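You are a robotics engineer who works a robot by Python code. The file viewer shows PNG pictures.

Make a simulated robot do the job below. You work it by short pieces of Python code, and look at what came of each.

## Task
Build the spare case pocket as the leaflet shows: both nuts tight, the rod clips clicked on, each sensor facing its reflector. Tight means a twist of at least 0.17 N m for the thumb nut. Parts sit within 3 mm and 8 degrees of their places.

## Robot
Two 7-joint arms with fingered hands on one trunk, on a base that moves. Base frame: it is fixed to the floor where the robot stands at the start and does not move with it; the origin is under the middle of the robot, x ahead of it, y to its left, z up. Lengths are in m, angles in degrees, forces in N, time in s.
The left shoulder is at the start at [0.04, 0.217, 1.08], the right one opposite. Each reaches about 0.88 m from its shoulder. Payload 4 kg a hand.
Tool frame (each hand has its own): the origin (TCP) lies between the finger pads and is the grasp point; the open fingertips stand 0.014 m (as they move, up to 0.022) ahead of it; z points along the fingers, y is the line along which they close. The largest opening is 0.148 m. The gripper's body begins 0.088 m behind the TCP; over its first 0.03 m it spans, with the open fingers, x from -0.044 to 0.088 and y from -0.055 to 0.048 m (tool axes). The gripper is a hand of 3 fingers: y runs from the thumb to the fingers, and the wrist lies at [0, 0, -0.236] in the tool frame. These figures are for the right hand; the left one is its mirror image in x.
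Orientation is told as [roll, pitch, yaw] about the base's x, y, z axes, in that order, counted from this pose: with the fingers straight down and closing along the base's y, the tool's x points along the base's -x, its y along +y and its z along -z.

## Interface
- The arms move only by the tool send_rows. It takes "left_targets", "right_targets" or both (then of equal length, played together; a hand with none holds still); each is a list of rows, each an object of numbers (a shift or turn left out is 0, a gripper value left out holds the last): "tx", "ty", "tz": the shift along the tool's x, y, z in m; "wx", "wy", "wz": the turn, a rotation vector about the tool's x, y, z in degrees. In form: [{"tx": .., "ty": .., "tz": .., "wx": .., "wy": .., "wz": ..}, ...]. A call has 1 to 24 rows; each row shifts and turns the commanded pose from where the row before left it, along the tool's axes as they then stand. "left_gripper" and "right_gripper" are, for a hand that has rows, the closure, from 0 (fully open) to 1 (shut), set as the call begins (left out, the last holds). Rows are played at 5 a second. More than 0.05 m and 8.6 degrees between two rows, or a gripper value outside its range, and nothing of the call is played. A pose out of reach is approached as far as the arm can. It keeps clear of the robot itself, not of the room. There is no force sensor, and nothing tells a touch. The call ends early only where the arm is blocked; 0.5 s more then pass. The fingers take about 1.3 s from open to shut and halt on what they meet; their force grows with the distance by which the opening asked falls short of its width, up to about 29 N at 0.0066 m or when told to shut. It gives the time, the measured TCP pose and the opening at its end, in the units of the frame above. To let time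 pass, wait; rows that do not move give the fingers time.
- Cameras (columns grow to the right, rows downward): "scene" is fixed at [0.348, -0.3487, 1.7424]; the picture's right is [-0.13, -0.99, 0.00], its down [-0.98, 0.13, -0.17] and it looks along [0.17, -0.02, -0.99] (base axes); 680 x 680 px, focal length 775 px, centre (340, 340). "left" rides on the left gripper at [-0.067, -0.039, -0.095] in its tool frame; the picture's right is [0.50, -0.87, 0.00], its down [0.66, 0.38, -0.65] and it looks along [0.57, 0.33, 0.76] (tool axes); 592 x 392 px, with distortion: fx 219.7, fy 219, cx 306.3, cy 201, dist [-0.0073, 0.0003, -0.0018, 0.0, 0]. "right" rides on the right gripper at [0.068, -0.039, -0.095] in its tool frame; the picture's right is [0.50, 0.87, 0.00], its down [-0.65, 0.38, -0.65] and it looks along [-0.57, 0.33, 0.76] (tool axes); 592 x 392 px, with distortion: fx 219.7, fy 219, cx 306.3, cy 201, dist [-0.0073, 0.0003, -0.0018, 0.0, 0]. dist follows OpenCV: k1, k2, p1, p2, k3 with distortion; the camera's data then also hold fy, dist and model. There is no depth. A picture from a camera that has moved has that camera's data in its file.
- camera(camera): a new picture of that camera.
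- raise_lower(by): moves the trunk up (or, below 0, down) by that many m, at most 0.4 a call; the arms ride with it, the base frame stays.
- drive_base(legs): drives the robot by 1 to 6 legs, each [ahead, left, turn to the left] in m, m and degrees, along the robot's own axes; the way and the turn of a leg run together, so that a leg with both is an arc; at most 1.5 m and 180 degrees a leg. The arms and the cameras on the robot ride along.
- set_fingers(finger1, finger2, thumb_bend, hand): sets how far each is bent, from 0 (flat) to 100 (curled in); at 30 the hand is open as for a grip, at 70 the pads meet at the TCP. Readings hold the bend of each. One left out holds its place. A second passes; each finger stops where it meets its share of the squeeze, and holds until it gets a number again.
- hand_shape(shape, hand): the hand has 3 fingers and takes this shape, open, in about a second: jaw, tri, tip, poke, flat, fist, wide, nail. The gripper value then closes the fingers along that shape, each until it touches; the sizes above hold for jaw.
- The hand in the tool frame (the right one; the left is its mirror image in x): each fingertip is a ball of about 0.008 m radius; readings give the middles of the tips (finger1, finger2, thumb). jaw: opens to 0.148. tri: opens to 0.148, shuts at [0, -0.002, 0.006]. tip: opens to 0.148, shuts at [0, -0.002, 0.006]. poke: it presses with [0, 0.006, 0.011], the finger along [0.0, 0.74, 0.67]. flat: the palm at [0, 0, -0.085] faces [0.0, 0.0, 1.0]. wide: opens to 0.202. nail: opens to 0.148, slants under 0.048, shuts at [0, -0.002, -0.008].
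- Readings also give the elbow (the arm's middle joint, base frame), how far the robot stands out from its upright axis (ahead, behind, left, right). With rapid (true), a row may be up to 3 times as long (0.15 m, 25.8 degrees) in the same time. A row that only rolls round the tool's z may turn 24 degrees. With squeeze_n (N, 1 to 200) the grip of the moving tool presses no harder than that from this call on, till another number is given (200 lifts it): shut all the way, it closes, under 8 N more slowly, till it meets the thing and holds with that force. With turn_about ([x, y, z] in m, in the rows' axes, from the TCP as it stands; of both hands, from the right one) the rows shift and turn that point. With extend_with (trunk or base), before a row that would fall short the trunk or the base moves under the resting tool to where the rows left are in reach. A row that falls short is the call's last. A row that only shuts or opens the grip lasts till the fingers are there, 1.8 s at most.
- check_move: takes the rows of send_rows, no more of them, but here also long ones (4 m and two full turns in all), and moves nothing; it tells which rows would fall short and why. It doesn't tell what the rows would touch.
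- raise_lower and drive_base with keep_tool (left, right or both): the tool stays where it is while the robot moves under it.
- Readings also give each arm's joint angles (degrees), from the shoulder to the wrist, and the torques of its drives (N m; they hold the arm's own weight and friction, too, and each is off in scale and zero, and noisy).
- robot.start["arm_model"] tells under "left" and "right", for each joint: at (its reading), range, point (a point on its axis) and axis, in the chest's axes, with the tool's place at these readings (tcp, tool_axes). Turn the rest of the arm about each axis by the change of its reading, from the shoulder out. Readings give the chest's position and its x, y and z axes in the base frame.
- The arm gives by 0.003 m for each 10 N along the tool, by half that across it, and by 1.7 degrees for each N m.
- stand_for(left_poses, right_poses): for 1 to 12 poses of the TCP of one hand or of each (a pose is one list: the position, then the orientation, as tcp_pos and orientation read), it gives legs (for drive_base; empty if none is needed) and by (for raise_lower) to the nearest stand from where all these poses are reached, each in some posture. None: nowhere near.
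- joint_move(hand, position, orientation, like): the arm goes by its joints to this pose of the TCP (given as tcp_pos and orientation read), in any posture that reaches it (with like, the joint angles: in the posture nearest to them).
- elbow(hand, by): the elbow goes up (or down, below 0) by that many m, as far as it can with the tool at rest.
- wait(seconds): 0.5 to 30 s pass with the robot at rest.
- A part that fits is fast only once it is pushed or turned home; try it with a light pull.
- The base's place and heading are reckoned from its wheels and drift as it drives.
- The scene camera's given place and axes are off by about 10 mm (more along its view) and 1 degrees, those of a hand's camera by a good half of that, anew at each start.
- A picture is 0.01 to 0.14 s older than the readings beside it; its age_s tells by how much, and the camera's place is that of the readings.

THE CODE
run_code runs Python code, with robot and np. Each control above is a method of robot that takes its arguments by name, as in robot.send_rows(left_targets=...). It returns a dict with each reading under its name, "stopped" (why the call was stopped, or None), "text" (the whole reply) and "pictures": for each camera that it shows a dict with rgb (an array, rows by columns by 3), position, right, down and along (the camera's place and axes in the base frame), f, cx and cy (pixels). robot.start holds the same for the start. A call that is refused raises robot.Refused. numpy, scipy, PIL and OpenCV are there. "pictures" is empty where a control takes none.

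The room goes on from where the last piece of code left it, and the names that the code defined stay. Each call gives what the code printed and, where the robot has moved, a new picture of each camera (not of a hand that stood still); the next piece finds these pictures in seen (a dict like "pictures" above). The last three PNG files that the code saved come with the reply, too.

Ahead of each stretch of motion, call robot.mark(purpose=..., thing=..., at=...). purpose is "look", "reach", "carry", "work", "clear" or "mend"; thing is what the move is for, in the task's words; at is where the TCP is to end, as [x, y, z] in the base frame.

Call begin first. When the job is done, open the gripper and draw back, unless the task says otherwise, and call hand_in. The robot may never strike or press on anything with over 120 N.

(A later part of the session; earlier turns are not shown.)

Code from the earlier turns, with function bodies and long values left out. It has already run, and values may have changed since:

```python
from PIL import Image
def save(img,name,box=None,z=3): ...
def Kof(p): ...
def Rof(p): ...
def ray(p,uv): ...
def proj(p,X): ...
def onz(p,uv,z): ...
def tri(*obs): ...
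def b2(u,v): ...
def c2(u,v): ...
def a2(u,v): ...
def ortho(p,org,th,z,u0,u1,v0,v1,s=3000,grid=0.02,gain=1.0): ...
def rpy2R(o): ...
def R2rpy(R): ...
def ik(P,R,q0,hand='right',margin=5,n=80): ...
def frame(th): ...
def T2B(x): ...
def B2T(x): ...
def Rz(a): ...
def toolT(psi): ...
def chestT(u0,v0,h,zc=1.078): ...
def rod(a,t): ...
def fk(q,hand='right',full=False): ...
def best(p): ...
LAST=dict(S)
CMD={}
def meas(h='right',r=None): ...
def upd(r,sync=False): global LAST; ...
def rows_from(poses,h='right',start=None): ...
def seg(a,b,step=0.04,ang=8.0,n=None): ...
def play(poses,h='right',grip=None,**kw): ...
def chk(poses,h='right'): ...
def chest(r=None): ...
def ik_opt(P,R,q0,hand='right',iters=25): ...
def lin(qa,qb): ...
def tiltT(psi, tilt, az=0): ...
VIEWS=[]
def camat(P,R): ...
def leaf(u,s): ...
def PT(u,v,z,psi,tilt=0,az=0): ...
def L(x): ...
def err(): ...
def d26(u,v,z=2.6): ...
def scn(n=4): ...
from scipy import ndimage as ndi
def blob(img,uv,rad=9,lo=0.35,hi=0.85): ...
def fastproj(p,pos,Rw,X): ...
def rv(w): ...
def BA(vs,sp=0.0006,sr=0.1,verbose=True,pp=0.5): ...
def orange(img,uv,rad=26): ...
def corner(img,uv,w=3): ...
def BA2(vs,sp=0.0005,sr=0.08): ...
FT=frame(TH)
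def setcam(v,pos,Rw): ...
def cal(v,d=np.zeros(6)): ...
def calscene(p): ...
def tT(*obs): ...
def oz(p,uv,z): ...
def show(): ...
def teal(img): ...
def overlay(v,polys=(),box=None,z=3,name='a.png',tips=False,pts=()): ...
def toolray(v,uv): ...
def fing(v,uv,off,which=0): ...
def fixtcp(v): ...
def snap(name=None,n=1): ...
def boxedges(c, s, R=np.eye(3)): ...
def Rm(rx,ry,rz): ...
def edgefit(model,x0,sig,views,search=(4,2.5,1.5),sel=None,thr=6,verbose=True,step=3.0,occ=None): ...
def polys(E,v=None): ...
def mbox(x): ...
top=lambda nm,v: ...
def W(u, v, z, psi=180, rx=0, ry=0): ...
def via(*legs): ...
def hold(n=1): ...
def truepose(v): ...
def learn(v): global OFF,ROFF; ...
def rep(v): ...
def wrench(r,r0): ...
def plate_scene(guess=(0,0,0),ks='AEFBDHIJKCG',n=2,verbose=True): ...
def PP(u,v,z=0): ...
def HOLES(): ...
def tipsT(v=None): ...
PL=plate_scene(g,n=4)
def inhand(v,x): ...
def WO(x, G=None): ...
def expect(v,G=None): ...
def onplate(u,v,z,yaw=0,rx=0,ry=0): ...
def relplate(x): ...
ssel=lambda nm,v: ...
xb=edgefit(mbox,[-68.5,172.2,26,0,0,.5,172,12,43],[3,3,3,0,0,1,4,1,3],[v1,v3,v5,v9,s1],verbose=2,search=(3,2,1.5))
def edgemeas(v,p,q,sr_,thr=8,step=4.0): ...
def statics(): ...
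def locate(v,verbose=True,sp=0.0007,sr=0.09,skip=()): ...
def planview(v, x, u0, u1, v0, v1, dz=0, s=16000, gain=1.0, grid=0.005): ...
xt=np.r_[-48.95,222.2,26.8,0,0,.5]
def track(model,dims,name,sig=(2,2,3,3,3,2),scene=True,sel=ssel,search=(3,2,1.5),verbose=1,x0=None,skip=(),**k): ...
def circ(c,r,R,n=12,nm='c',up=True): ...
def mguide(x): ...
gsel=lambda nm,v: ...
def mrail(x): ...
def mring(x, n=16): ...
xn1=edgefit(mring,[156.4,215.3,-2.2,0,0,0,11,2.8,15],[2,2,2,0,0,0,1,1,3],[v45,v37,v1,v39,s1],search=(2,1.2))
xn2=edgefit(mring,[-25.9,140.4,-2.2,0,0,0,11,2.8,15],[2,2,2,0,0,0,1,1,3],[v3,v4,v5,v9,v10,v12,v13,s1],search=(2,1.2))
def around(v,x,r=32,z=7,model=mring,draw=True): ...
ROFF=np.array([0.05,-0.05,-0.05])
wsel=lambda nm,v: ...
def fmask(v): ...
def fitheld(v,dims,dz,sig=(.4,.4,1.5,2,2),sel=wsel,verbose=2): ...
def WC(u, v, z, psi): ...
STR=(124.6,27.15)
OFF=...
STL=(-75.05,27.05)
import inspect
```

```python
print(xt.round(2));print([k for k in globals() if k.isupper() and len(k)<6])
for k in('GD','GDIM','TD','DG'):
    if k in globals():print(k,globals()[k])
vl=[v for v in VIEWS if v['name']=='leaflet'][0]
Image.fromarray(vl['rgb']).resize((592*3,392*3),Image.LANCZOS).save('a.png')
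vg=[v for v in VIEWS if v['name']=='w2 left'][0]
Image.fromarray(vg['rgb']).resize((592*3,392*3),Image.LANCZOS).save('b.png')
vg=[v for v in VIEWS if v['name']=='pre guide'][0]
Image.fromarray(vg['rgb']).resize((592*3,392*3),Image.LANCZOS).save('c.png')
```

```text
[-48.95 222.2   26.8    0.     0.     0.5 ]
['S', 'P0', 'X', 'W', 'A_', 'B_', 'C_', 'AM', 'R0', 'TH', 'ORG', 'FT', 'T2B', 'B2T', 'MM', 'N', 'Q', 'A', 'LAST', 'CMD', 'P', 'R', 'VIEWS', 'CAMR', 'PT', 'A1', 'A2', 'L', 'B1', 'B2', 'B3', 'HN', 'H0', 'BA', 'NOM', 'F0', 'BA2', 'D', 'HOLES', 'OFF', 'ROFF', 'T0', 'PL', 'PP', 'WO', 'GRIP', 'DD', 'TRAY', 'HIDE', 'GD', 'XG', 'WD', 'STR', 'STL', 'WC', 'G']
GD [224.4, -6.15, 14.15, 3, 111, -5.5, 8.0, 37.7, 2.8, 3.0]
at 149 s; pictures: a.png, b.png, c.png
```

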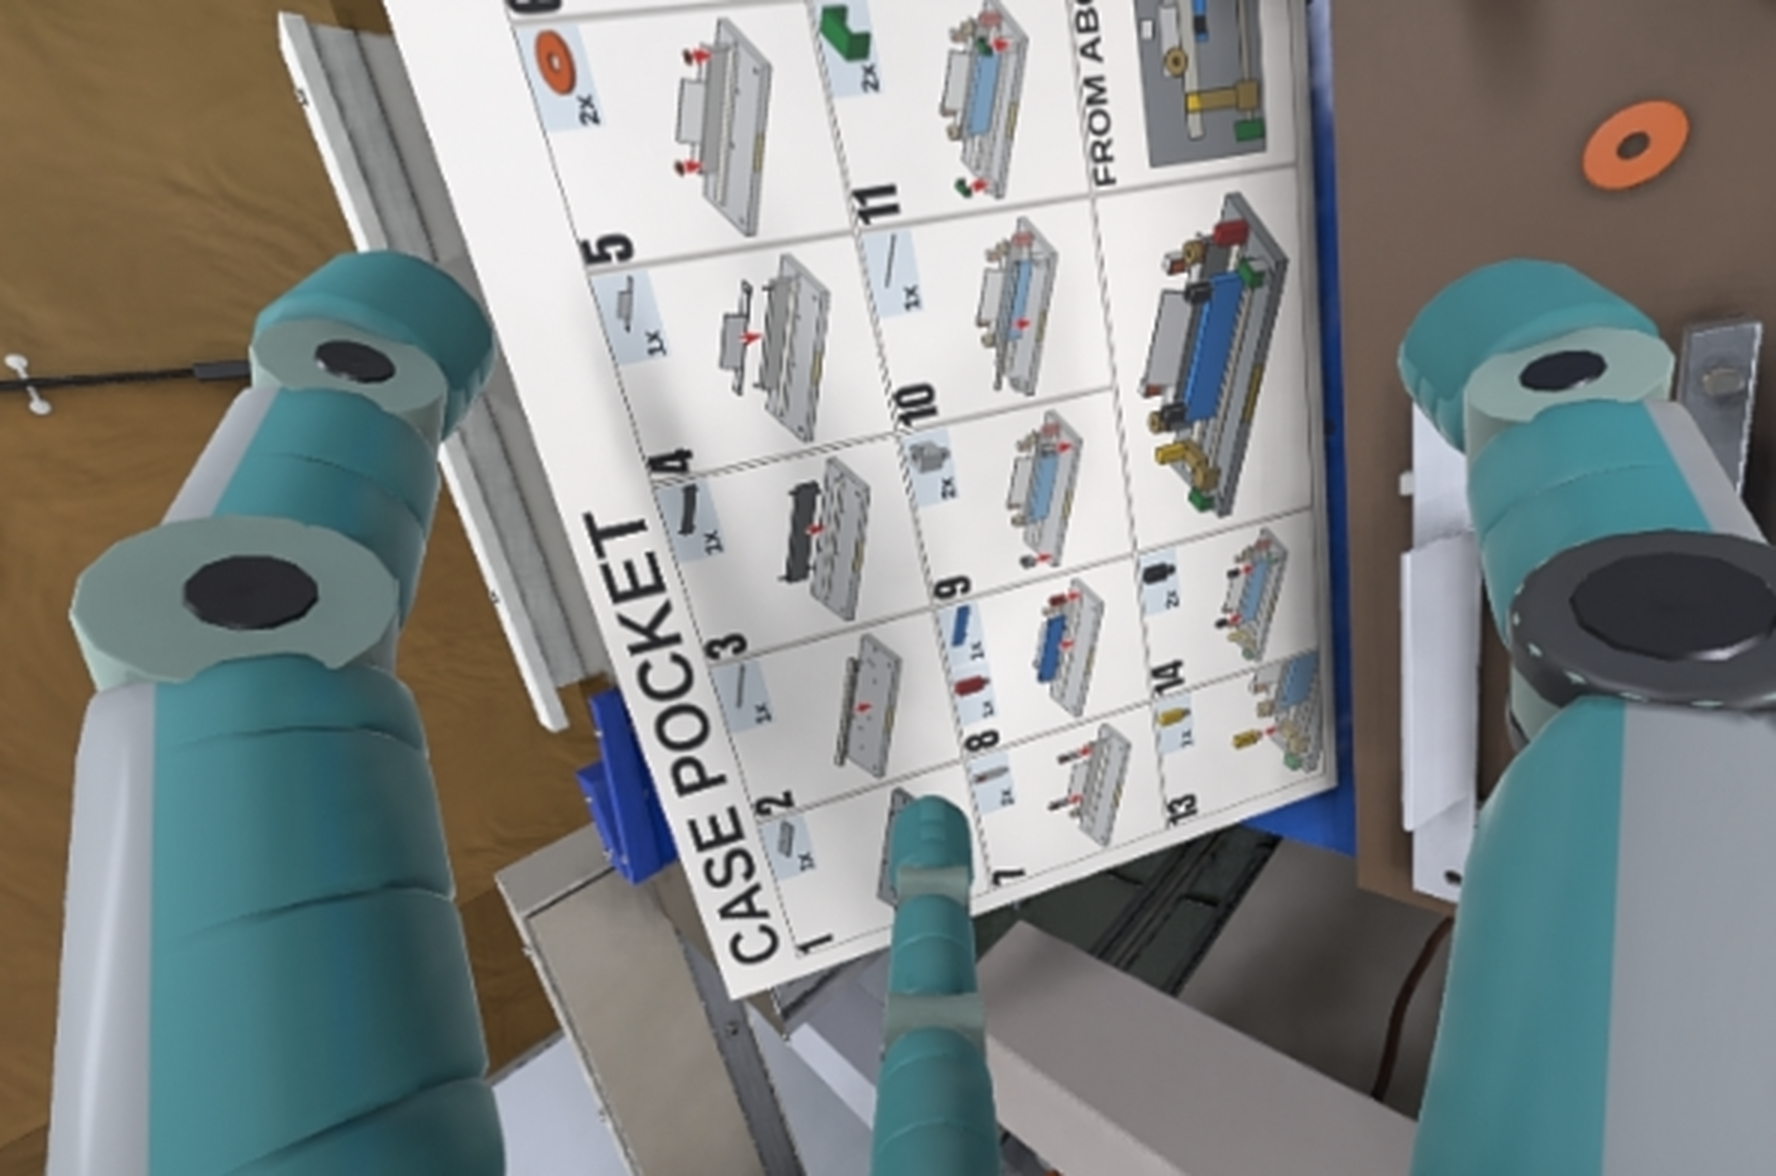

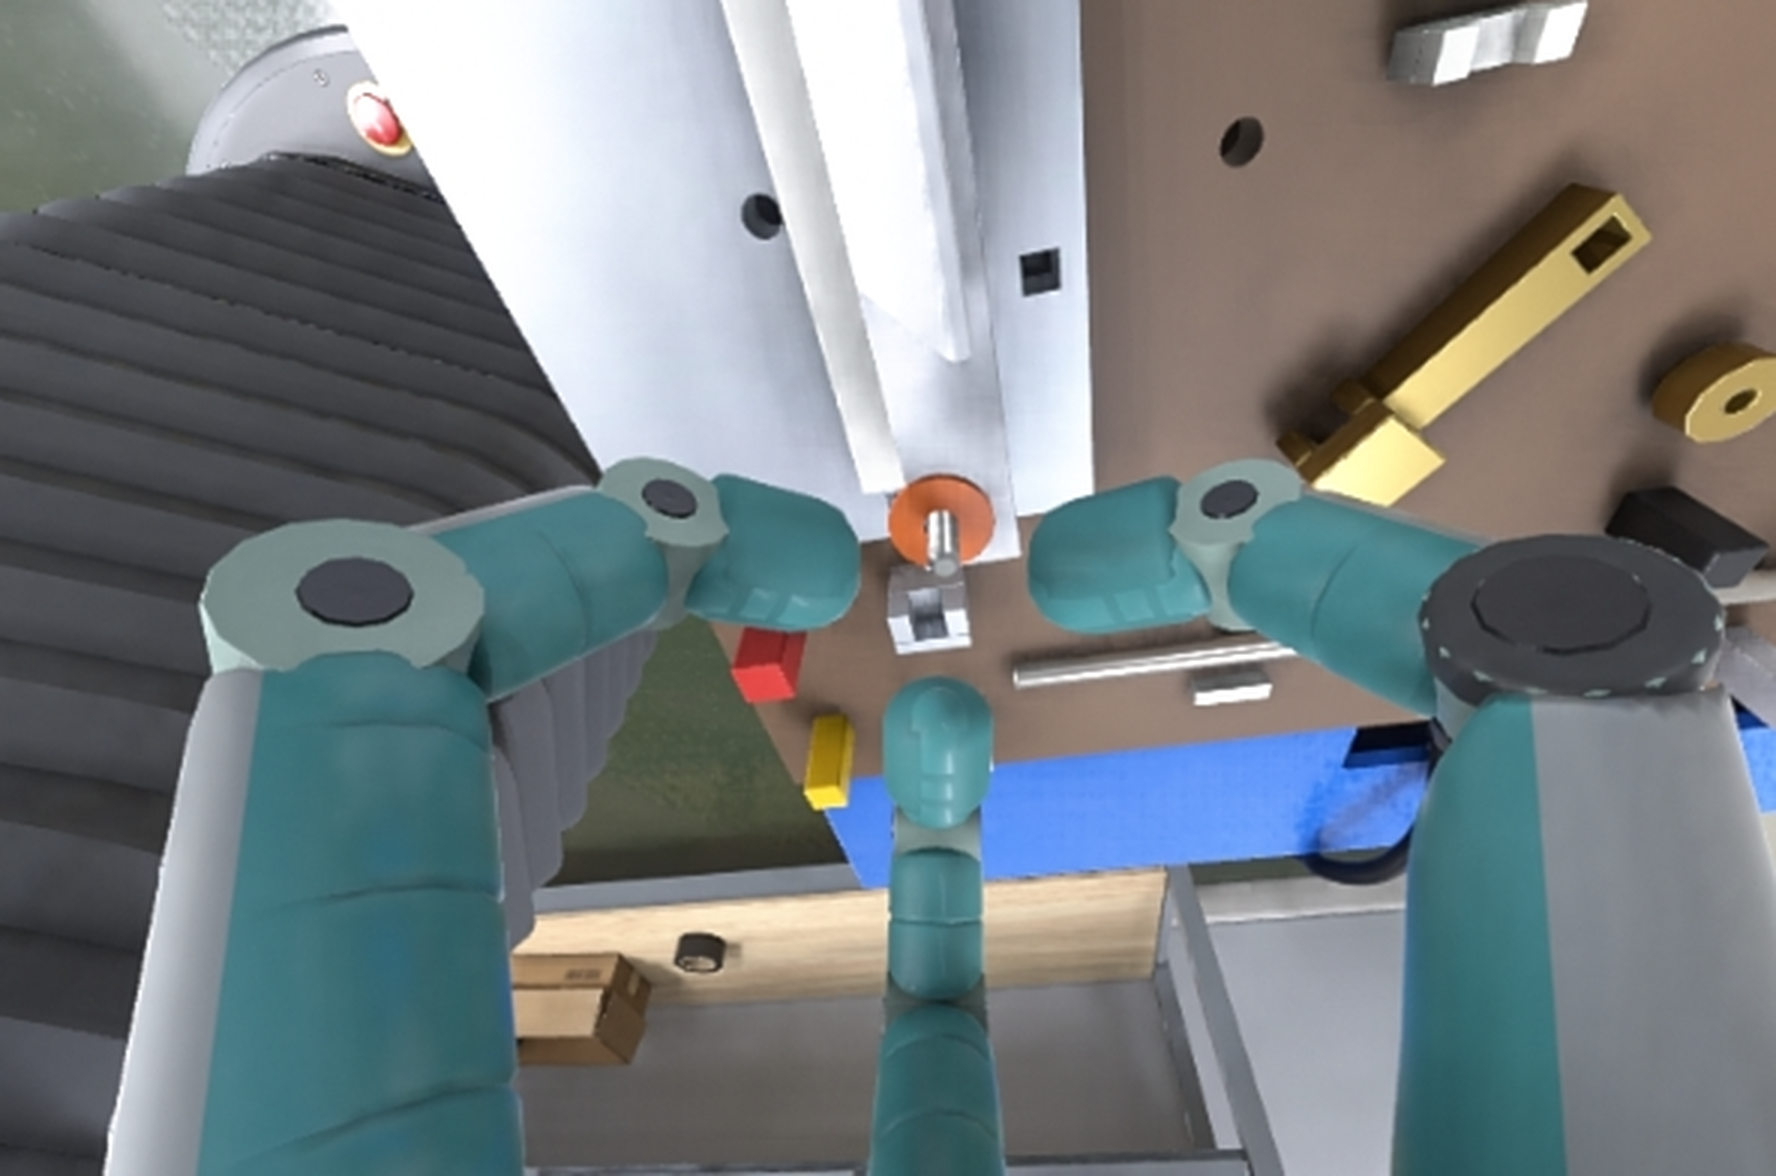

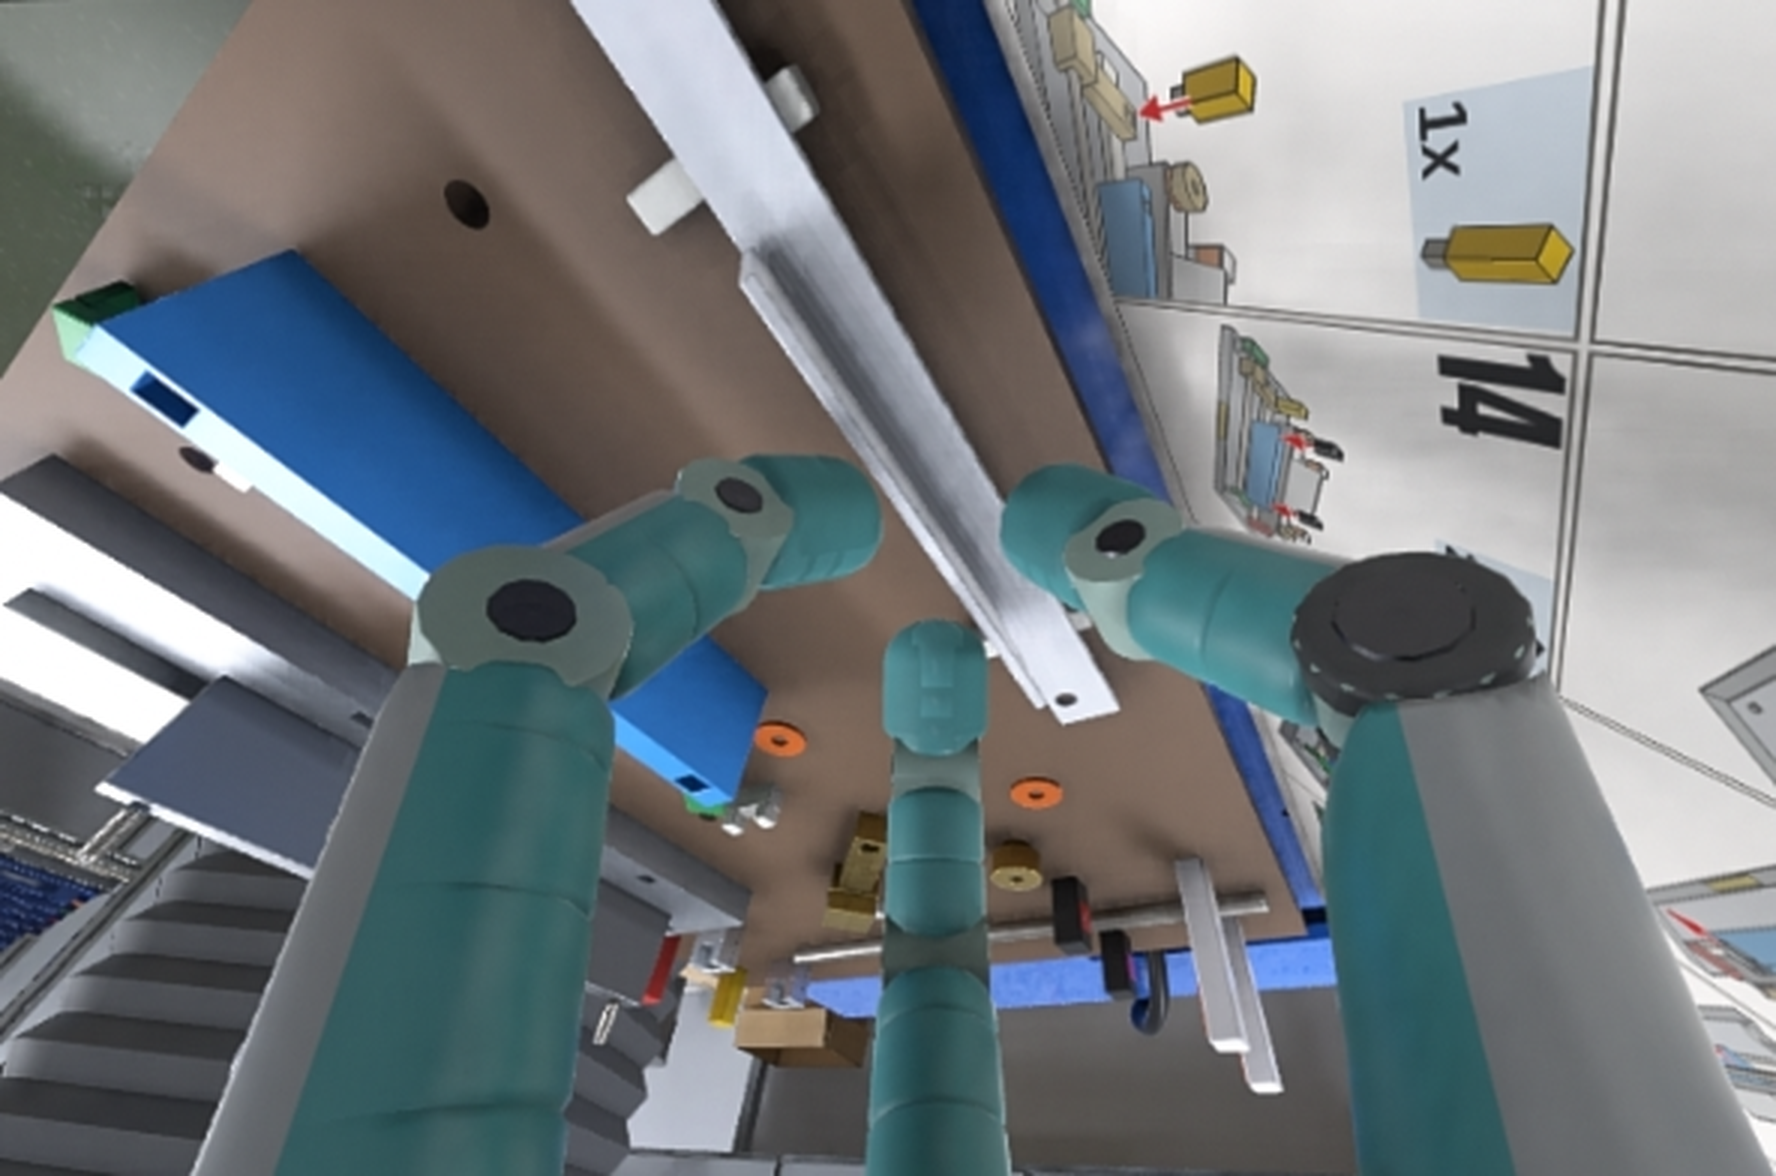

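```python
def caps(v):
    im=v['rgb'].astype(float);g=im.mean(2);out={}
    m=(g<75)&(np.abs(im[...,1]-im[...,0])<22)
    lab,n=ndi.label(m)
    res=[]
    for i in range(1,n+1):
        a=lab==i;s=a.sum()
        if not 60<s<900:continue
        ring=ndi.binary_dilation(a,iterations=3)&~ndi.binary_dilation(a,iterations=1)
        c=np.median(im[ring],0)
        if c[1]>c[0]+6 and c[1]>80 and abs(c[1]-c[2])<25 and c[1]-c[0]<45 and np.std(g[ring])<25:
            y,x=ndi.center_of_mass(a);res.append((round(x,1),round(y,1),int(s)))
    return res
for i,v in enumerate(VIEWS):
    if 'tips' in v:
        t=np.array(v['tips'])*1e3
        print(i,v['name'],t[0].round(1),t[2].round(1),caps(v))
```

```text
np.float64(399.9), np.float64(170.4), 176), (np.float64(248.8), np.float64(179.6), 154), (np.float64(155.6), np.float64(202.3), 532), (np.float64(311.4), np.float64(325.0), 260)]
22 strip near [-10.3   8.   -9.9] [ -0.3 -19.8  -8.7] [(np.float64(312.4), np.float64(98.3), 362), (np.float64(399.9), np.float64(170.5), 180), (np.float64(248.8), np.float64(179.6), 165), (np.float64(155.6), np.float64(202.3), 554)]
23 strip in [-10.3   8.   -9.9] [ -0.3 -19.8  -8.7] [(np.float64(311.5), np.float64(103.9), 406), (np.float64(400.0), np.float64(170.4), 181), (np.float64(248.9), np.float64(179.4), 165), (np.float64(155.6), np.float64(202.3), 553)]
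24 strip in2 [-10.3   8.   -9.9] [ -0.3 -19.8  -8.7] [(np.float64(399.5), np.float64(116.9), 479), (np.float64(399.8), np.float64(170.5), 183), (np.float64(155.4), np.float64(202.3), 549), (np.float64(411.4), np.float64(313.8), 61)]
25 strip push [-10.3   8.   -9.9] [  0.2 -19.6  -9.5] [(np.float64(399.9), np.float64(117.9), 510), (np.float64(154.6), np.float64(202.4), 557)]
26 strip pull [-10.3   8.   -9.9] [  0.  -19.3  -8.5] [(np.float64(311.0), np.float64(108.8), 427), (np.float64(399.7), np.float64(115.2), 463), (np.float64(400.3), np.float64(170.7), 177), (np.float64(248.2), np.float64(179.2), 161), (np.float64(154.9), np.float64(202.2), 545)]
27 press [-4.2  2.5 -7.8] [-0.6 -6.  -9.1] [(np.float64(362.4), np.float64(46.6), 677), (np.float64(266.7), np.float64(180.8), 153), (np.float64(364.5), np.float64(183.9), 151), (np.float64(184.4), np.float64(204.9), 494)]
28 pre dark [-15.3   8.8   3. ] [  0.6 -23.3   4.9] [(np.float64(252.4), np.float64(170.5), 152), (np.float64(379.1), np.float64(178.3), 162), (np.float64(178.0), np.float64(204.0), 510)]
29 pre dark2 [-25.5  14.6   6.9] [ -0.5 -28.8   5.3] [(np.float64(227.1), np.float64(158.0), 160), (np.float64(392.1), np.float64(172.3), 156), (np.float64(152.1), np.float64(199.7), 576), (np.float64(311.5), np.float64(323.4), 333)]
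30 dark grip [-3.4  5.4  3.9] [  0.5 -16.4   4.7] [(np.float64(366.8), np.float64(182.5), 155), (np.float64(216.1), np.float64(216.5), 391)]
31 dark lifted [-3.4  5.4  3.9] [  0.5 -16.4   4.7] [(np.float64(366.9), np.float64(182.5), 154), (np.float64(216.2), np.float64(216.8), 389), (np.float64(314.3), np.float64(310.3), 487)]
32 dark over [-3.4  5.4  3.9] [  0.5 -16.4   4.7] [(np.float64(298.3), np.float64(5.5), 214), (np.float64(367.1), np.float64(182.5), 139), (np.float64(216.3), np.float64(216.9), 376), (np.float64(320.6), np.float64(303.2), 145), (np.float64(315.8), np.float64(315.6), 85)]
33 dark near [-3.4  5.4  3.9] [  0.5 -16.4   4.7] [(np.float64(294.8), np.float64(5.0), 197), (np.float64(366.9), np.float64(182.5), 150), (np.float64(216.3), np.float64(216.8), 390), (np.float64(284.5), np.float64(379.3), 130)]
34 dark in [-3.4  5.4  3.9] [  0.5 -16.4   4.7] [(np.float64(232.6), np.float64(115.0), 104), (np.float64(366.9), np.float64(182.5), 153), (np.float64(216.4), np.float64(216.8), 396)]
35 dark home [-3.4  5.4  3.9] [  0.5 -16.4   4.7] [(np.float64(230.1), np.float64(117.7), 130), (np.float64(366.9), np.float64(182.5), 154), (np.float64(216.2), np.float64(216.8), 396), (np.float64(285.2), np.float64(377.8), 90)]
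36 dark pull [-3.4  5.4  3.9] [  0.5 -16.4   4.7] [(np.float64(367.0), np.float64(182.5), 150), (np.float64(216.3), np.float64(216.9), 388)]
37 dark pull2 [-3.4  5.4  3.9] [  0.1 -16.6   4.8] [(np.float64(24.5), np.float64(118.9), 162), (np.float64(233.7), np.float64(117.1), 119), (np.float64(50.9), np.float64(168.9), 147), (np.float64(366.7), np.float64(182.8), 146), (np.float64(216.1), np.float64(217.0), 385)]
38 after dark [-23.1  14.1   5.6] [  0.6 -27.1   5.8] [(np.float64(229.9), np.float64(160.1), 143), (np.float64(389.0), np.float64(173.2), 147), (np.float64(155.5), np.float64(200.7), 549), (np.float64(333.1), np.float64(291.4), 170), (np.float64(289.0), np.float64(299.8), 205), (np.float64(282.5), np.float64(361.4), 114)]
39 pre guide [-17.8   9.    6.7] [ -0.3 -20.3   5.3] [(np.float64(245.9), np.float64(164.8), 138), (np.float64(373.1), np.float64(178.6), 147), (np.float64(176.8), np.float64(203.2), 509), (np.float64(210.4), np.float64(301.7), 197)]
40 guide grip [-6.4  4.6  5.2] [-0.4 -9.7  5.5] [(np.float64(585.7), np.float64(31.7), 70), (np.float64(585.3), np.float64(49.2), 78), (np.float64(274.3), np.float64(179.8), 111), (np.float64(351.0), np.float64(187.4), 139), (np.float64(213.4), np.float64(213.9), 401), (np.float64(566.7), np.float64(247.2), 410)]
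41 guide lifted [-6.4  4.6  5.2] [ 0.4 -8.4  5.6] [(np.float64(279.3), np.float64(180.9), 256), (np.float64(349.1), np.float64(188.1), 130), (np.float64(214.0), np.float64(214.3), 395), (np.float64(242.7), np.float64(265.3), 166), (np.float64(311.4), np.float64(314.4), 179)]
42 guide over [-6.4  4.6  5.2] [ -0.2 -10.6   6.3] [(np.float64(349.0), np.float64(188.0), 131), (np.float64(214.4), np.float64(214.5), 384), (np.float64(307.6), np.float64(313.4), 295)]
43 guide near [-6.4  4.6  5.2] [ -0.2 -10.6   6.3] [(np.float64(349.0), np.float64(188.0), 127), (np.float64(214.4), np.float64(214.6), 375), (np.float64(311.8), np.float64(314.0), 167)]
44 guide on [-6.4  4.6  5.2] [ -0.2 -10.6   6.3] [(np.float64(349.1), np.float64(187.9), 125), (np.float64(214.4), np.float64(214.5), 375), (np.float64(312.8), np.float64(314.1), 133)]
45 guide down [-6.4  4.6  5.2] [ 0.2 -9.3  6.6] [(np.float64(349.0), np.float64(188.0), 129), (np.float64(214.3), np.float64(214.5), 389), (np.float64(424.9), np.float64(373.4), 88)]
46 after guide [-19.8  11.4   6.6] [  0.3 -22.9   5. ] [(np.float64(225.4), np.float64(16.1), 144), (np.float64(240.9), np.float64(163.4), 148), (np.float64(378.6), np.float64(176.6), 140), (np.float64(170.2), np.float64(202.4), 513), (np.float64(281.6), np.float64(283.9), 499)]
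47 pre w2 [-21.2  11.5  -8. ] [  0.1 -24.   -7.9] [(np.float64(410.2), np.float64(165.3), 180), (np.float64(222.0), np.float64(165.8), 176), (np.float64(118.0), np.float64(197.5), 692), (np.float64(291.4), np.float64(281.3), 226), (np.float64(178.4), np.float64(291.4), 82)]
48 w2 down [-19.5  11.5  -8.4] [  0.3 -24.1  -8.7] [(np.float64(409.7), np.float64(165.5), 199), (np.float64(222.6), np.float64(166.4), 184), (np.float64(118.0), np.float64(197.6), 698), (np.float64(291.5), np.float64(314.7), 391)]
49 w2 up [-12.6   6.7  -7.6] [ -0.2 -15.3  -7.8] [(np.float64(244.7), np.float64(173.6), 145), (np.float64(388.8), np.float64(174.2), 171), (np.float64(150.7), np.float64(199.5), 562)]
50 w2 over [-12.6   6.7  -7.6] [ -0.2 -15.3  -7.8] [(np.float64(388.9), np.float64(174.2), 144)]
51 w2 near [-12.6   6.7  -7.6] [ -0.2 -15.3  -7.8] [(np.float64(349.1), np.float64(95.9), 162), (np.float64(244.9), np.float64(174.0), 137), (np.float64(388.9), np.float64(174.1), 149), (np.float64(232.1), np.float64(223.3), 76), (np.float64(317.9), np.float64(326.7), 120)]
52 w2 left [-19.9  11.9  -8.2] [ -0.2 -24.   -8.2] [(np.float64(346.3), np.float64(90.2), 150), (np.float64(409.3), np.float64(166.2), 157), (np.float64(118.0), np.float64(197.3), 632), (np.float64(165.5), np.float64(240.8), 82), (np.float64(322.3), np.float64(334.4), 93), (np.float64(363.9), np.float64(385.5), 166)]
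53 pre w1 [-19.9  11.9  -8.2] [ -0.2 -24.   -8.2] [(np.float64(222.8), np.float64(165.8), 167), (np.float64(409.0), np.float64(166.2), 180), (np.float64(232.8), np.float64(330.5), 309)]
54 w1 up [-12.7   7.5  -8. ] [  0.1 -15.7  -9.1] [(np.float64(244.7), np.float64(173.1), 144), (np.float64(388.7), np.float64(174.2), 158), (np.float64(150.1), np.float64(199.1), 448)]
55 w1 over [-12.7   7.5  -8. ] [  0.1 -15.7  -9.1] [(np.float64(366.5), np.float64(118.8), 121), (np.float64(244.8), np.float64(172.9), 146), (np.float64(388.8), np.float64(174.4), 150), (np.float64(149.8), np.float64(198.9), 576)]
56 w1 near [-12.7   7.5  -8. ] [  0.1 -15.7  -9.1] [(np.float64(367.2), np.float64(126.3), 126), (np.float64(244.8), np.float64(172.8), 151), (np.float64(389.1), np.float64(174.2), 156), (np.float64(149.9), np.float64(198.8), 577)]
at 149 s; pictures: none, as the robot has not moved
```

```python
def bp(v,uv,e,n,h):
    P,R=v['true'];c=R.T@(v['position']-P)*1e3
    x=(uv[0]-v['cx'])/v['f'];y=(uv[1]-v['cy'])/v.get('fy',v['f']);r2=x*x+y*y;k=1-0.0073*r2;x/=k;y/=k
    d=R.T@(Rof(v).T@np.array([x,y,1]));t=(h-c@n)/(d@n);X=c+t*d;return np.array([X@e,-X[2]])
e1=np.array([-.866,.5,0]);n1=np.array([-.5,-.866,0]);e3=np.array([0,-1.,0]);n3=np.array([-1.,0,0])
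dat={29:((227.1,158.0),(152.1,199.7),(392.1,172.3)),38:((229.9,160.1),(155.5,200.7),(389,173.2)),46:((240.9,163.4),(170.2,202.4),(378.6,176.6)),39:((245.9,164.8),(176.8,203.2),(373.1,178.6)),40:((274.3,179.8),(213.4,213.9),(351,187.4)),52:((222.8,165.8),(118,197.3),(409.3,166.2)),49:((244.7,173.6),(150.7,199.5),(388.8,174.2)),27:((266.7,180.8),(184.4,204.9),(364.5,183.9))}
for h in (7,9,11):
  print('h',h)
  for i,(d,p,td) in dat.items():
    v=VIEWS[i];t=np.array(v['tips'])*1e3;t1=np.array([t[0]@e1,-t[0][2]]);t3=np.array([t[2]@e3,-t[2][2]])
    D_=bp(v,d,e1,n1,h);P_=bp(v,p,e1,n1,h+1);TD=bp(v,td,e3,n3,h)
    print(i,'f1 tip',t1.round(1),'DIP',D_.round(1),'PIP',P_.round(1),'L %.1f %.1f'%(np.linalg.norm(D_-t1),np.linalg.norm(P_-D_)),'| th tip',t3.round(1),'DIP',TD.round(1),'L %.1f'%np.linalg.norm(TD-t3))
print('thumb PIP',bp(VIEWS[39],(1403/3,604/3),e3,n3,10),bp(VIEWS[52],(1562/3,597/3),e3,n3,10))
r=[robot.camera(camera='left') for _ in range(5)]
print([x['left_joint torques'] for x in r],[x['left_orientation'] for x in r],[x['time'] for x in r])
```

```text
h 7
29 f1 tip [29.4 -6.9] DIP [44.8  8.5] PIP [55.9 41.8] L 21.7 35.1 | th tip [28.8 -5.3] DIP [38.7 13. ] L 20.9
38 f1 tip [27.1 -5.6] DIP [43.5  9. ] PIP [55.1 41.7] L 22.0 34.7 | th tip [27.1 -5.8] DIP [37.5 12.8] L 21.4
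46 f1 tip [22.8 -6.6] DIP [39.2  7.9] PIP [51.9 40.5] L 21.8 35.1 | th tip [22.9 -5. ] DIP [33.5 12.3] L 20.3
39 f1 tip [19.9 -6.7] DIP [37.1  7.3] PIP [50.4 40. ] L 22.2 35.3 | th tip [20.3 -5.3] DIP [31.2 12.1] L 20.6
40 f1 tip [ 7.8 -5.2] DIP [24.   8.6] PIP [40.4 39.1] L 21.3 34.6 | th tip [ 9.7 -5.5] DIP [21.7 11.9] L 21.1
52 f1 tip [23.2  8.2] DIP [44.8 14.3] PIP [62.3 44.7] L 22.4 35.1 | th tip [24.   8.2] DIP [45.1 13.6] L 21.8
49 f1 tip [14.3  7.6] DIP [36.3 13.2] PIP [56.2 41.9] L 22.7 34.9 | th tip [15.3  7.8] DIP [37.3 13.4] L 22.7
27 f1 tip [4.9 7.8] DIP [27.1 11.5] PIP [48.5 39.6] L 22.5 35.3 | th tip [6.  9.1] DIP [27.4 13.2] L 21.8
h 9
29 f1 tip [29.4 -6.9] DIP [44.6 11.3] PIP [55.3 43.4] L 23.7 33.9 | th tip [28.8 -5.3] DIP [38.5 15.6] L 23.0
38 f1 tip [27.1 -5.6] DIP [43.3 11.8] PIP [54.5 43.3] L 23.8 33.5 | th tip [27.1 -5.8] DIP [37.4 15.3] L 23.5
46 f1 tip [22.8 -6.6] DIP [39.2 10.7] PIP [51.4 42.2] L 23.8 33.8 | th tip [22.9 -5. ] DIP [33.5 14.8] L 22.5
39 f1 tip [19.9 -6.7] DIP [37.2 10.1] PIP [50.  41.7] L 24.1 34.0 | th tip [20.3 -5.3] DIP [31.3 14.7] L 22.8
40 f1 tip [ 7.8 -5.2] DIP [24.6 11.4] PIP [40.4 40.8] L 23.6 33.3 | th tip [ 9.7 -5.5] DIP [22.1 14.5] L 23.5
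52 f1 tip [23.2  8.2] DIP [44.5 16.9] PIP [61.4 46.2] L 23.1 33.8 | th tip [24.   8.2] DIP [44.7 16.1] L 22.2
49 f1 tip [14.3  7.6] DIP [36.4 15.8] PIP [55.6 43.5] L 23.6 33.7 | th tip [15.3  7.8] DIP [37.2 15.9] L 23.3
27 f1 tip [4.9 7.8] DIP [27.5 14.2] PIP [48.1 41.3] L 23.5 34.1 | th tip [6.  9.1] DIP [27.6 15.7] L 22.6
h 11
29 f1 tip [29.4 -6.9] DIP [44.4 14.1] PIP [54.7 45. ] L 25.8 32.6 | th tip [28.8 -5.3] DIP [38.4 18.1] L 25.3
38 f1 tip [27.1 -5.6] DIP [43.2 14.6] PIP [53.9 45. ] L 25.8 32.3 | th tip [27.1 -5.8] DIP [37.3 17.9] L 25.8
46 f1 tip [22.8 -6.6] DIP [39.2 13.5] PIP [51.  43.9] L 25.9 32.6 | th tip [22.9 -5. ] DIP [33.5 17.4] L 24.8
39 f1 tip [19.9 -6.7] DIP [37.3 13. ] PIP [49.6 43.4] L 26.3 32.8 | th tip [20.3 -5.3] DIP [31.4 17.2] L 25.1
40 f1 tip [ 7.8 -5.2] DIP [25.1 14.2] PIP [40.3 42.5] L 26.0 32.1 | th tip [ 9.7 -5.5] DIP [22.5 17. ] L 25.9
52 f1 tip [23.2  8.2] DIP [44.3 19.5] PIP [60.6 47.7] L 24.0 32.5 | th tip [24.   8.2] DIP [44.3 18.6] L 22.8
49 f1 tip [14.3  7.6] DIP [36.5 18.5] PIP [54.9 45.1] L 24.7 32.4 | th tip [15.3  7.8] DIP [37.1 18.4] L 24.2
27 f1 tip [4.9 7.8] DIP [28.  16.9] PIP [47.8 43.1] L 24.8 32.8 | th tip [6.  9.1] DIP [27.8 18.2] L 23.6
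thumb PIP [51.9767 40.8376] [61.3359 45.2269]
Traceback (most recent call last):
  File "code88", line 15, in <module>
    print([x['left_joint torques'] for x in r],[x['left_orientation'] for x in r],[x['time'] for x in r])
           ~^^^^^^^^^^^^^^^^^^^^^^
KeyError: 'left_joint torques'
at 149 s; pictures: none, as the robot has not moved
```

```python
def fchain(rho,thumb,shape='jaw'):
    d=rho-20
    if shape=='nail':return [(rho,8.0,8),(42+0.93*d,15.3+0.12*d,8.5),(59.5+0.7*d,44.3+0.26*d,11),(50,100,11)]
    if thumb:return [(rho,-5.5,8),(rho+11-0.12*d,13.5,8.5),(52+0.55*d,41,11),(45,100,11)]
    return [(rho,-5.7,8),(rho+16.8-0.08*d,9.3+0.1*d,8.5),(50+0.62*d,41+0.15*d,11),(45,100,11)]
FE=[np.array([-.866,.5,0]),np.array([.866,.5,0]),np.array([0,-1.,0])]
def fpts(u,v,z,psi,rx=0,ry=0,rho=20,shape='jaw'):
    R=rv(np.radians([rx,ry,0]))@toolT(psi);out=[];rho=np.broadcast_to(rho,3)
    for i,e in enumerate(FE):
        c=np.array(fchain(rho[i],i==2,shape));c=np.vstack([np.linspace(a,b,12) for a,b in zip(c[:-1],c[1:])])
        out.append(np.c_[np.array([u,v,z])+(c[:,:1]*e-c[:,1:2]*np.array([0,0,1.]))@R.T,c[:,2]])
    return out
def dbox(X,b):
    R=Rm(*b[3:6]);q=np.abs((X-(np.array(b[:3])-R[:,2]*b[8]/2))@R)-np.array(b[6:9])/2
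    return np.linalg.norm(np.maximum(q,0),axis=1)+np.minimum(q.max(1),0)
def flangebox():
    return np.r_[onplate(24.8,27.1+9.3,85.2,0,-19.7,0),111,2.8,40]
OBS={'blue':xb,'flange':flangebox(),'dark':np.r_[onplate(24.8,27,44),224,12,44],'guide':np.r_[onplate(24.8,31.1,47.8),224.4,20.3,3],'plate':np.r_[onplate(0,0,0),330,135,18]}
def clr(F,names=None,detail=False):
    r={}
    for k,b in OBS.items():
        if names and k not in names:continue
        r[k]=[round(float((dbox(f[:,:3],b)-f[:,3]).min()),1) for f in F]
    return r if detail else min(min(a) for a in r.values())
for psi in (0,120,240,115,110,245,250):
  for rx in (0,5,8,10,12):
    # tip-centre ring kept round the nut
    R=rv(np.radians([rx,0,0]))@toolT(psi);tc=np.array([-25.8,140.3-1,-6.5])-R[:,2]*5.6
    print(psi,rx,clr(fpts(*tc,psi,rx,0,rho=22.5),['blue'],True),clr(fpts(*tc,psi,rx,0,rho=19),['blue'],True))
for z in (65,66,67,68,70,73,76):
    print(z,[min(clr(fpts(*PP(*STL,z),psi,rho=19),['flange'],True)['flange'][i] for psi in range(0,360,3)) for i in range(3)])
```

```text
0 0 {'blue': [-5.6, -6.2, 41.7]} {'blue': [-4.6, -5.2, 38.2]}
0 5 {'blue': [-2.3, -2.9, 41.7]} {'blue': [-1.0, -1.7, 38.2]}
0 8 {'blue': [-0.3, -1.0, 41.5]} {'blue': [0.8, 0.2, 38.1]}
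0 10 {'blue': [1.0, 0.4, 41.4]} {'blue': [2.1, 1.5, 38.0]}
0 12 {'blue': [2.2, 1.5, 41.3]} {'blue': [3.4, 2.8, 37.9]}
120 0 {'blue': [-6.2, 41.7, -4.6]} {'blue': [-5.2, 38.2, -3.6]}
120 5 {'blue': [-2.9, 41.7, -1.0]} {'blue': [-1.7, 38.2, 0.1]}
120 8 {'blue': [-1.0, 41.5, 1.1]} {'blue': [0.2, 38.0, 2.2]}
120 10 {'blue': [0.4, 41.4, 2.5]} {'blue': [1.5, 37.9, 3.6]}
120 12 {'blue': [1.5, 41.2, 3.9]} {'blue': [2.8, 37.8, 5.0]}
240 0 {'blue': [41.7, -5.6, -5.1]} {'blue': [38.2, -4.6, -4.2]}
240 5 {'blue': [41.7, -2.3, -1.6]} {'blue': [38.2, -1.0, -0.5]}
240 8 {'blue': [41.5, -0.3, 0.5]} {'blue': [38.0, 0.8, 1.6]}
240 10 {'blue': [41.4, 1.0, 1.9]} {'blue': [37.9, 2.1, 3.0]}
240 12 {'blue': [41.2, 2.2, 3.3]} {'blue': [37.8, 3.4, 4.4]}
115 0 {'blue': [-9.3, 41.6, -1.4]} {'blue': [-8.1, 38.2, -0.5]}
115 5 {'blue': [-6.1, 41.5, 2.2]} {'blue': [-4.8, 38.1, 3.1]}
115 8 {'blue': [-4.0, 41.4, 4.3]} {'blue': [-2.8, 38.0, 5.2]}
115 10 {'blue': [-2.8, 41.3, 5.6]} {'blue': [-1.4, 37.9, 6.5]}
115 12 {'blue': [-1.6, 41.1, 7.0]} {'blue': [-0.2, 37.7, 7.9]}
110 0 {'blue': [-11.5, 41.4, 2.2]} {'blue': [-10.7, 37.9, 2.9]}
110 5 {'blue': [-8.8, 41.3, 5.7]} {'blue': [-7.6, 37.8, 6.4]}
110 8 {'blue': [-7.0, 41.1, 7.7]} {'blue': [-5.4, 37.7, 8.4]}
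110 10 {'blue': [-5.8, 41.0, 9.0]} {'blue': [-4.2, 37.6, 9.7]}
110 12 {'blue': [-4.5, 40.9, 10.3]} {'blue': [-3.0, 37.5, 11.0]}
245 0 {'blue': [41.7, -8.6, -2.1]} {'blue': [38.2, -7.6, -1.1]}
245 5 {'blue': [41.6, -5.5, 1.6]} {'blue': [38.1, -4.2, 2.5]}
245 8 {'blue': [41.4, -3.4, 3.6]} {'blue': [38.0, -2.2, 4.6]}
245 10 {'blue': [41.3, -2.2, 4.9]} {'blue': [37.9, -0.9, 5.9]}
245 12 {'blue': [41.2, -1.0, 6.3]} {'blue': [37.8, 0.4, 7.2]}
250 0 {'blue': [41.4, -10.9, 1.5]} {'blue': [38.0, -10.1, 2.2]}
250 5 {'blue': [41.3, -8.2, 4.9]} {'blue': [37.9, -7.1, 5.7]}
250 8 {'blue': [41.2, -6.5, 7.0]} {'blue': [37.8, -4.9, 7.8]}
250 10 {'blue': [41.1, -5.2, 8.3]} {'blue': [37.7, -3.6, 9.1]}
250 12 {'blue': [40.9, -3.9, 9.6]} {'blue': [37.6, -2.4, 10.4]}
65 [-5.4, -5.4, -2.1]
66 [-5.0, -5.0, -1.4]
67 [-4.7, -4.7, -0.7]
68 [-4.1, -4.1, -0.1]
70 [-3.3, -3.3, 1.2]
73 [-1.8, -1.8, 3.2]
76 [-0.4, -0.4, 5.2]
at 149 s; pictures: none, as the robot has not moved
```

```python
def fpose(pose,rho,shape):
    P=B2T(pose[0])*1e3+OFF;R=FT.T@pose[1];out=[];rho=np.broadcast_to(rho,3)
    for i,e in enumerate(FE):
        c=np.array(fchain(rho[i],i==2,shape));c=np.vstack([np.linspace(a,b,12) for a,b in zip(c[:-1],c[1:])])
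        out.append(np.c_[P+(c[:,:1]*e-c[:,1:2]*np.array([0,0,1.]))@R.T,c[:,2]])
    return out
def pathclr(poses,rho,shape='jaw',skip=()):
    ps=[CMD['left']]+list(poses);best={}
    for a,b in zip(ps[:-1],ps[1:]):
        for p in seg(a,b,step=0.004,ang=3):
            for k,d in clr(fpose(p,rho,shape),detail=True).items():
                if k not in skip:best[k]=min(best.get(k,99),min(d))
    return {k:v for k,v in best.items() if v<25}
def TIP(u,v,z,psi,rx=0,ry=0,shape='jaw'):
    # commanded pose with the middle of the three fingertip centres at (u,v,z)
    R=rv(np.radians([rx,ry,0]))@toolT(psi);return W(*(np.array([u,v,z],float)-R[:,2]*(5.6 if shape=='jaw' else -8)),psi,rx,ry)
path=via((W(*PP(*STL,78),146),12),(W(-70,45,96,140,2),40),(W(-45,100,96,128,7),40),(TIP(-25.8,132,70,121,10),40))
print(pathclr(path,24,'nail'),len(path));print(chk(path,'left'))
robot.mark(purpose="clear",thing="second washer",at=L(path[2][0]))
play(path[:3],'left')
robot.mark(purpose="reach",thing="thumb nut",at=L(TIP(-25.8,139.5,-6.5,121,10)[0]))
play(path[3:],'left')
upd(robot.hand_shape(shape='jaw',hand='left'))
v=locate(snap('over n2',1),skip='CDEFIK');rep(v);show();print(LAST['left_joint angles'])
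```

```text
{'flange': 19.9, 'dark': 12.0, 'guide': 5.2} 9
every row is in reach
left fingertips at the last pose, as now bent (base frame): [[0.639, -0.272, 0.823], [0.597, -0.277, 0.817], [0.622, -0.309, 0.823]]
over n2 {'G': 0.25, 'H': 0.1, 'J': 0.06, 't3': 0.27, 't4': 0.08} R(14)-0.04 B(78)-0.00 L(30)0.01 d [ 0.25  0.71 -0.08] sd [0.17 0.12 0.17]
true [-25.56 130.51  75.59] psi 120.79 tilt [10.3   0.23] true-cmd [ 1.23  0.05 -2.1 ] [0.18 0.15 0.  ]
shape jaw w 0.1445 bend [31.0, 31.0, 31.0] tips [[-69.5, 39.7, 6.6], [69.6, 39.9, 7.0], [-0.5, -81.3, 6.4]]
[78.6, 87.1, -98.7, 114.5, -131.2, 78.8, -21.1]
at 153 s; pictures: scene, left
```

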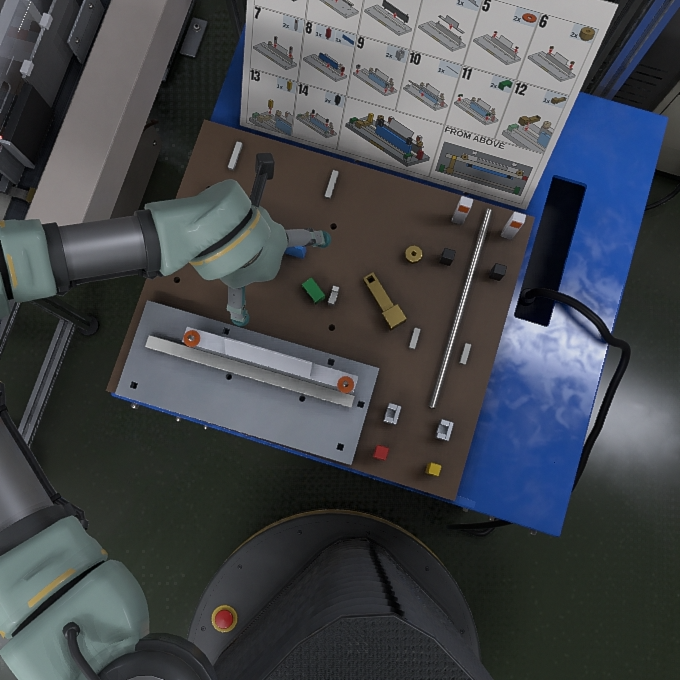

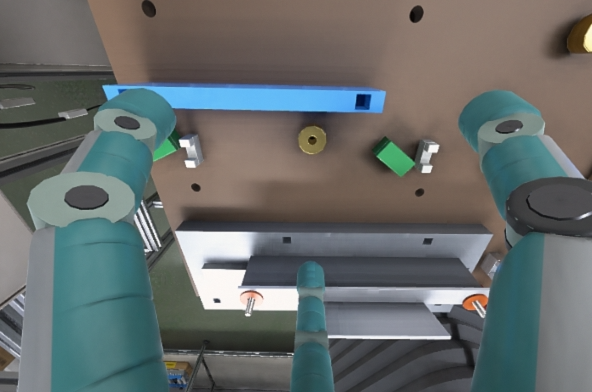

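```python
learn(v)
p1=TIP(-25.8,135,52,121,10);p2=TIP(-25.8,138.5,14,121,10)
play(via((p1,3.0)),'left',grip=0.80,squeeze_n=200);show()
path=via((p2,13));print(pathclr(path,23))
play(path,'left');show()
v=locate(snap('pre n2',2),skip='CDEFIK');rep(v)
vo=VIEWS[-2]
xn2=edgefit(mring,np.r_[xn2[:6],11.1,3.2,15.5],[1,1,1,0,0,0,.3,.3,0],[v,vo],sel=wsel,search=(3,2,1.2),step=1.5)
overlay(v,polys(mring(xn2)),box=(200,100,420,280),z=5,tips=True)
print(tipsT(v))
```

```text
shape jaw w 0.0355 bend [61.0, 61.0, 60.0] tips [[-21.1, 12.5, 5.9], [23.2, 12.4, 5.6], [0.1, -28.0, 6.2]]
{'blue': 4.0}
shape jaw w 0.0286 bend [62.0, 62.0, 62.0] tips [[-20.1, 11.8, 6.7], [19.8, 11.4, 5.9], [-0.1, -22.9, 5.8]]
pre n2 {'G': 0.15, 'J': 0.1} B(42)0.00 d [-1.    0.96 -0.22] sd [0.16 0.38 0.36]
true [-27.06 138.6   19.08] psi 120.95 tilt [9.71 0.13] true-cmd [-0.03  1.13 -2.53] [-0.12  0.26  0.32]
fit [-25.92 139.84  -1.7    0.     0.     0.    11.26   3.35  15.5 ] sd [0.04 0.11 0.3  0.   0.   0.   0.04 0.04 0.  ]
[[-47.6 150.6  14.4]
 [-26.5 117.1   9.4]
 [ -7.6 151.4  15.3]]
at 156 s; pictures: scene, left, a.png
```

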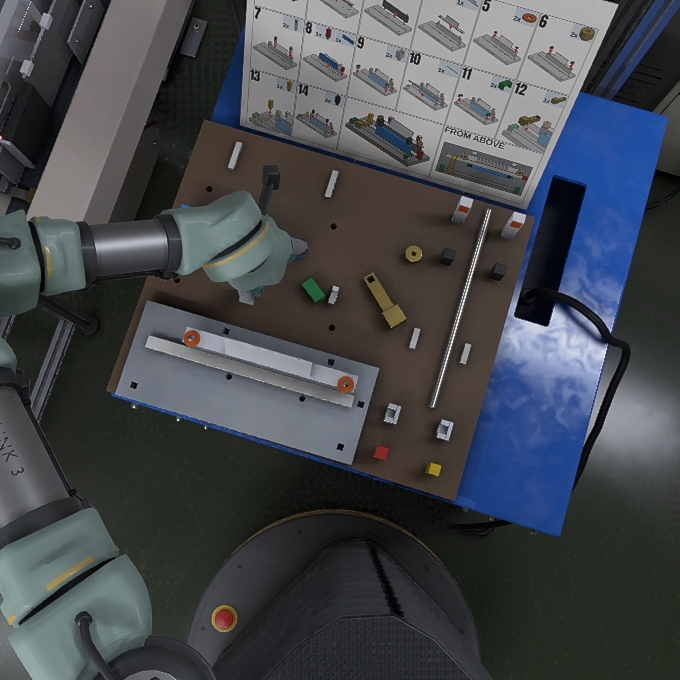

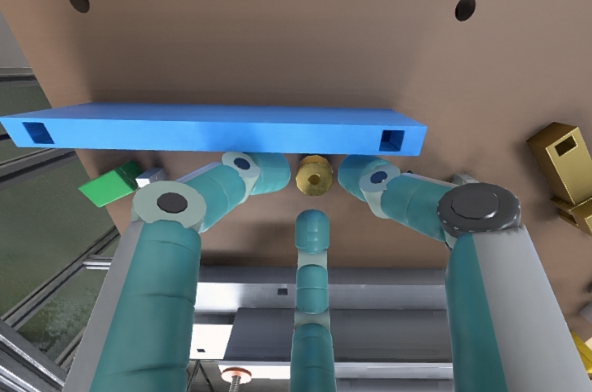

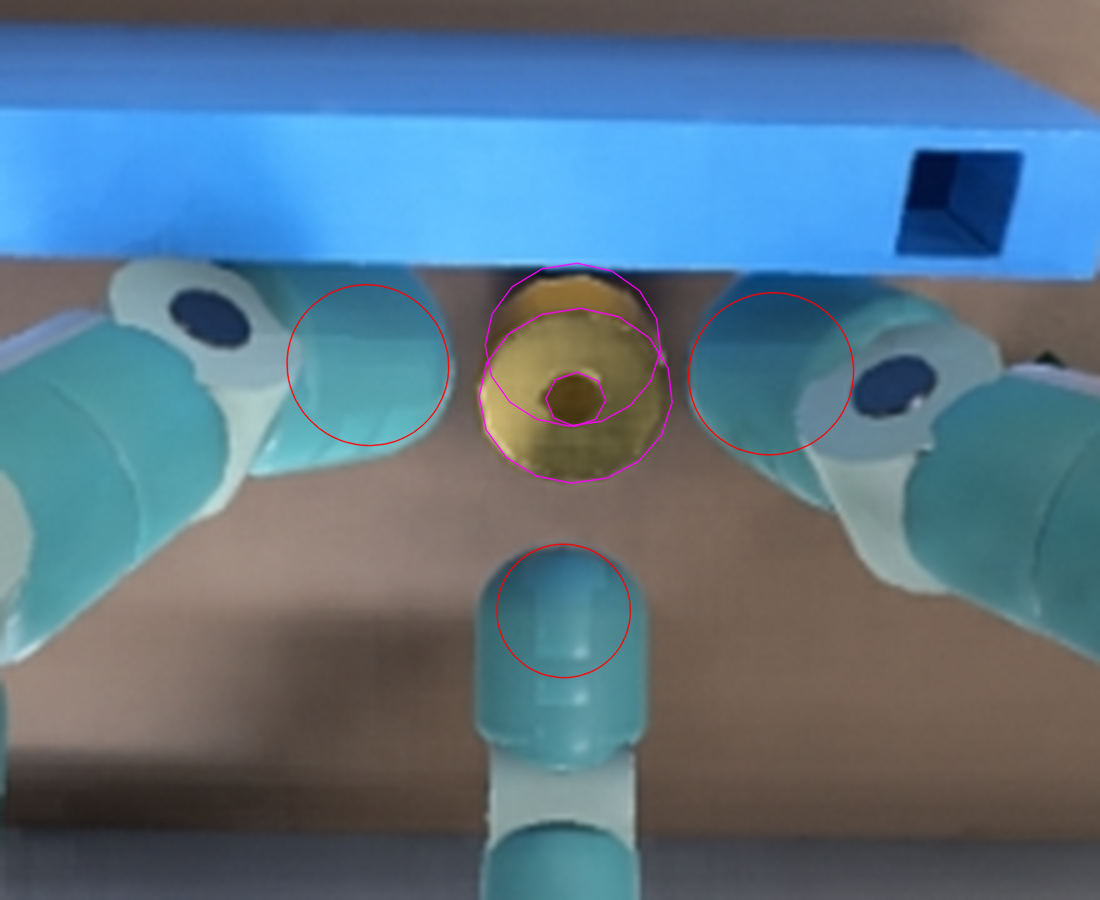

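```python
learn(v)
g=TIP(-25.9,139.2,-6.6,121,10);path=via((g,7));print(pathclr(path,23))
play(path,'left')
play(hold(1),'left',grip=1.0,squeeze_n=8);show()
v=locate(snap('n2 grip',1),skip='CDEFIK');rep(v)
robot.mark(purpose="carry",thing="thumb nut",at=L(T2B(PP(*STL,72)/1e3)))
path=via((TIP(-25.9,137,8,121,10),8),(TIP(-30,128,40,121,10),20))
play(path,'left');show()
v=locate(snap('n2 up',2),skip='CDEFIK');rep(v)
p,psi,w=truepose(v);ND=[11.25,3.3,12]
x=edgefit(mring,np.r_[p[0],p[1]+0.5,p[2]-0.7,0,0,0,ND],[1,1,2,5,5,0,0,0,0],[v],sel=wsel,search=(3,2,1.2),step=1.5)
overlay(v,polys(mring(x)),box=(240,120,390,250),z=7,tips=True);print(inhand(v,x)[0])
```

```text
{'blue': 0.8}
shape jaw w 0.0196 bend [66.0, 65.0, 64.0] tips [[-13.0, 8.4, 5.4], [15.1, 8.0, 5.6], [0.0, -16.4, 5.4]]
n2 grip {'G': 0.03} R(3)-0.04 B(36)-0.01 d [ 0.28  0.16 -0.05] sd [0.17 0.28 0.22]
true [-25.6  139.11   0.21] psi 120.35 tilt [10.4  -0.14] true-cmd [ 0.28  2.01 -1.24] [0.28 0.19 0.09]
shape jaw w 0.0184 bend [66.0, 65.0, 65.0] tips [[-13.0, 8.4, 5.4], [14.4, 8.5, 5.9], [-0.6, -17.8, 5.5]]
n2 up {'G': 0.02, 'J': 0.01} B(32)0.01 d [ 0.21  0.07 -0.3 ] sd [0.17 0.31 0.39]
true [-29.2  126.92  46.15] psi 120.35 tilt [10.24 -0.2 ] true-cmd [ 0.78  1.02 -1.9 ] [0.13 0.14 0.07]
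fit [-29.12 126.85  44.58   1.43  -1.69   0.    11.25   3.3   12.  ] sd [0.06 0.39 0.68 1.2  1.27 0.   0.   0.   0.  ]
[0.3404 0.1154 1.5314]
at 160 s; pictures: scene, left, a.png
```

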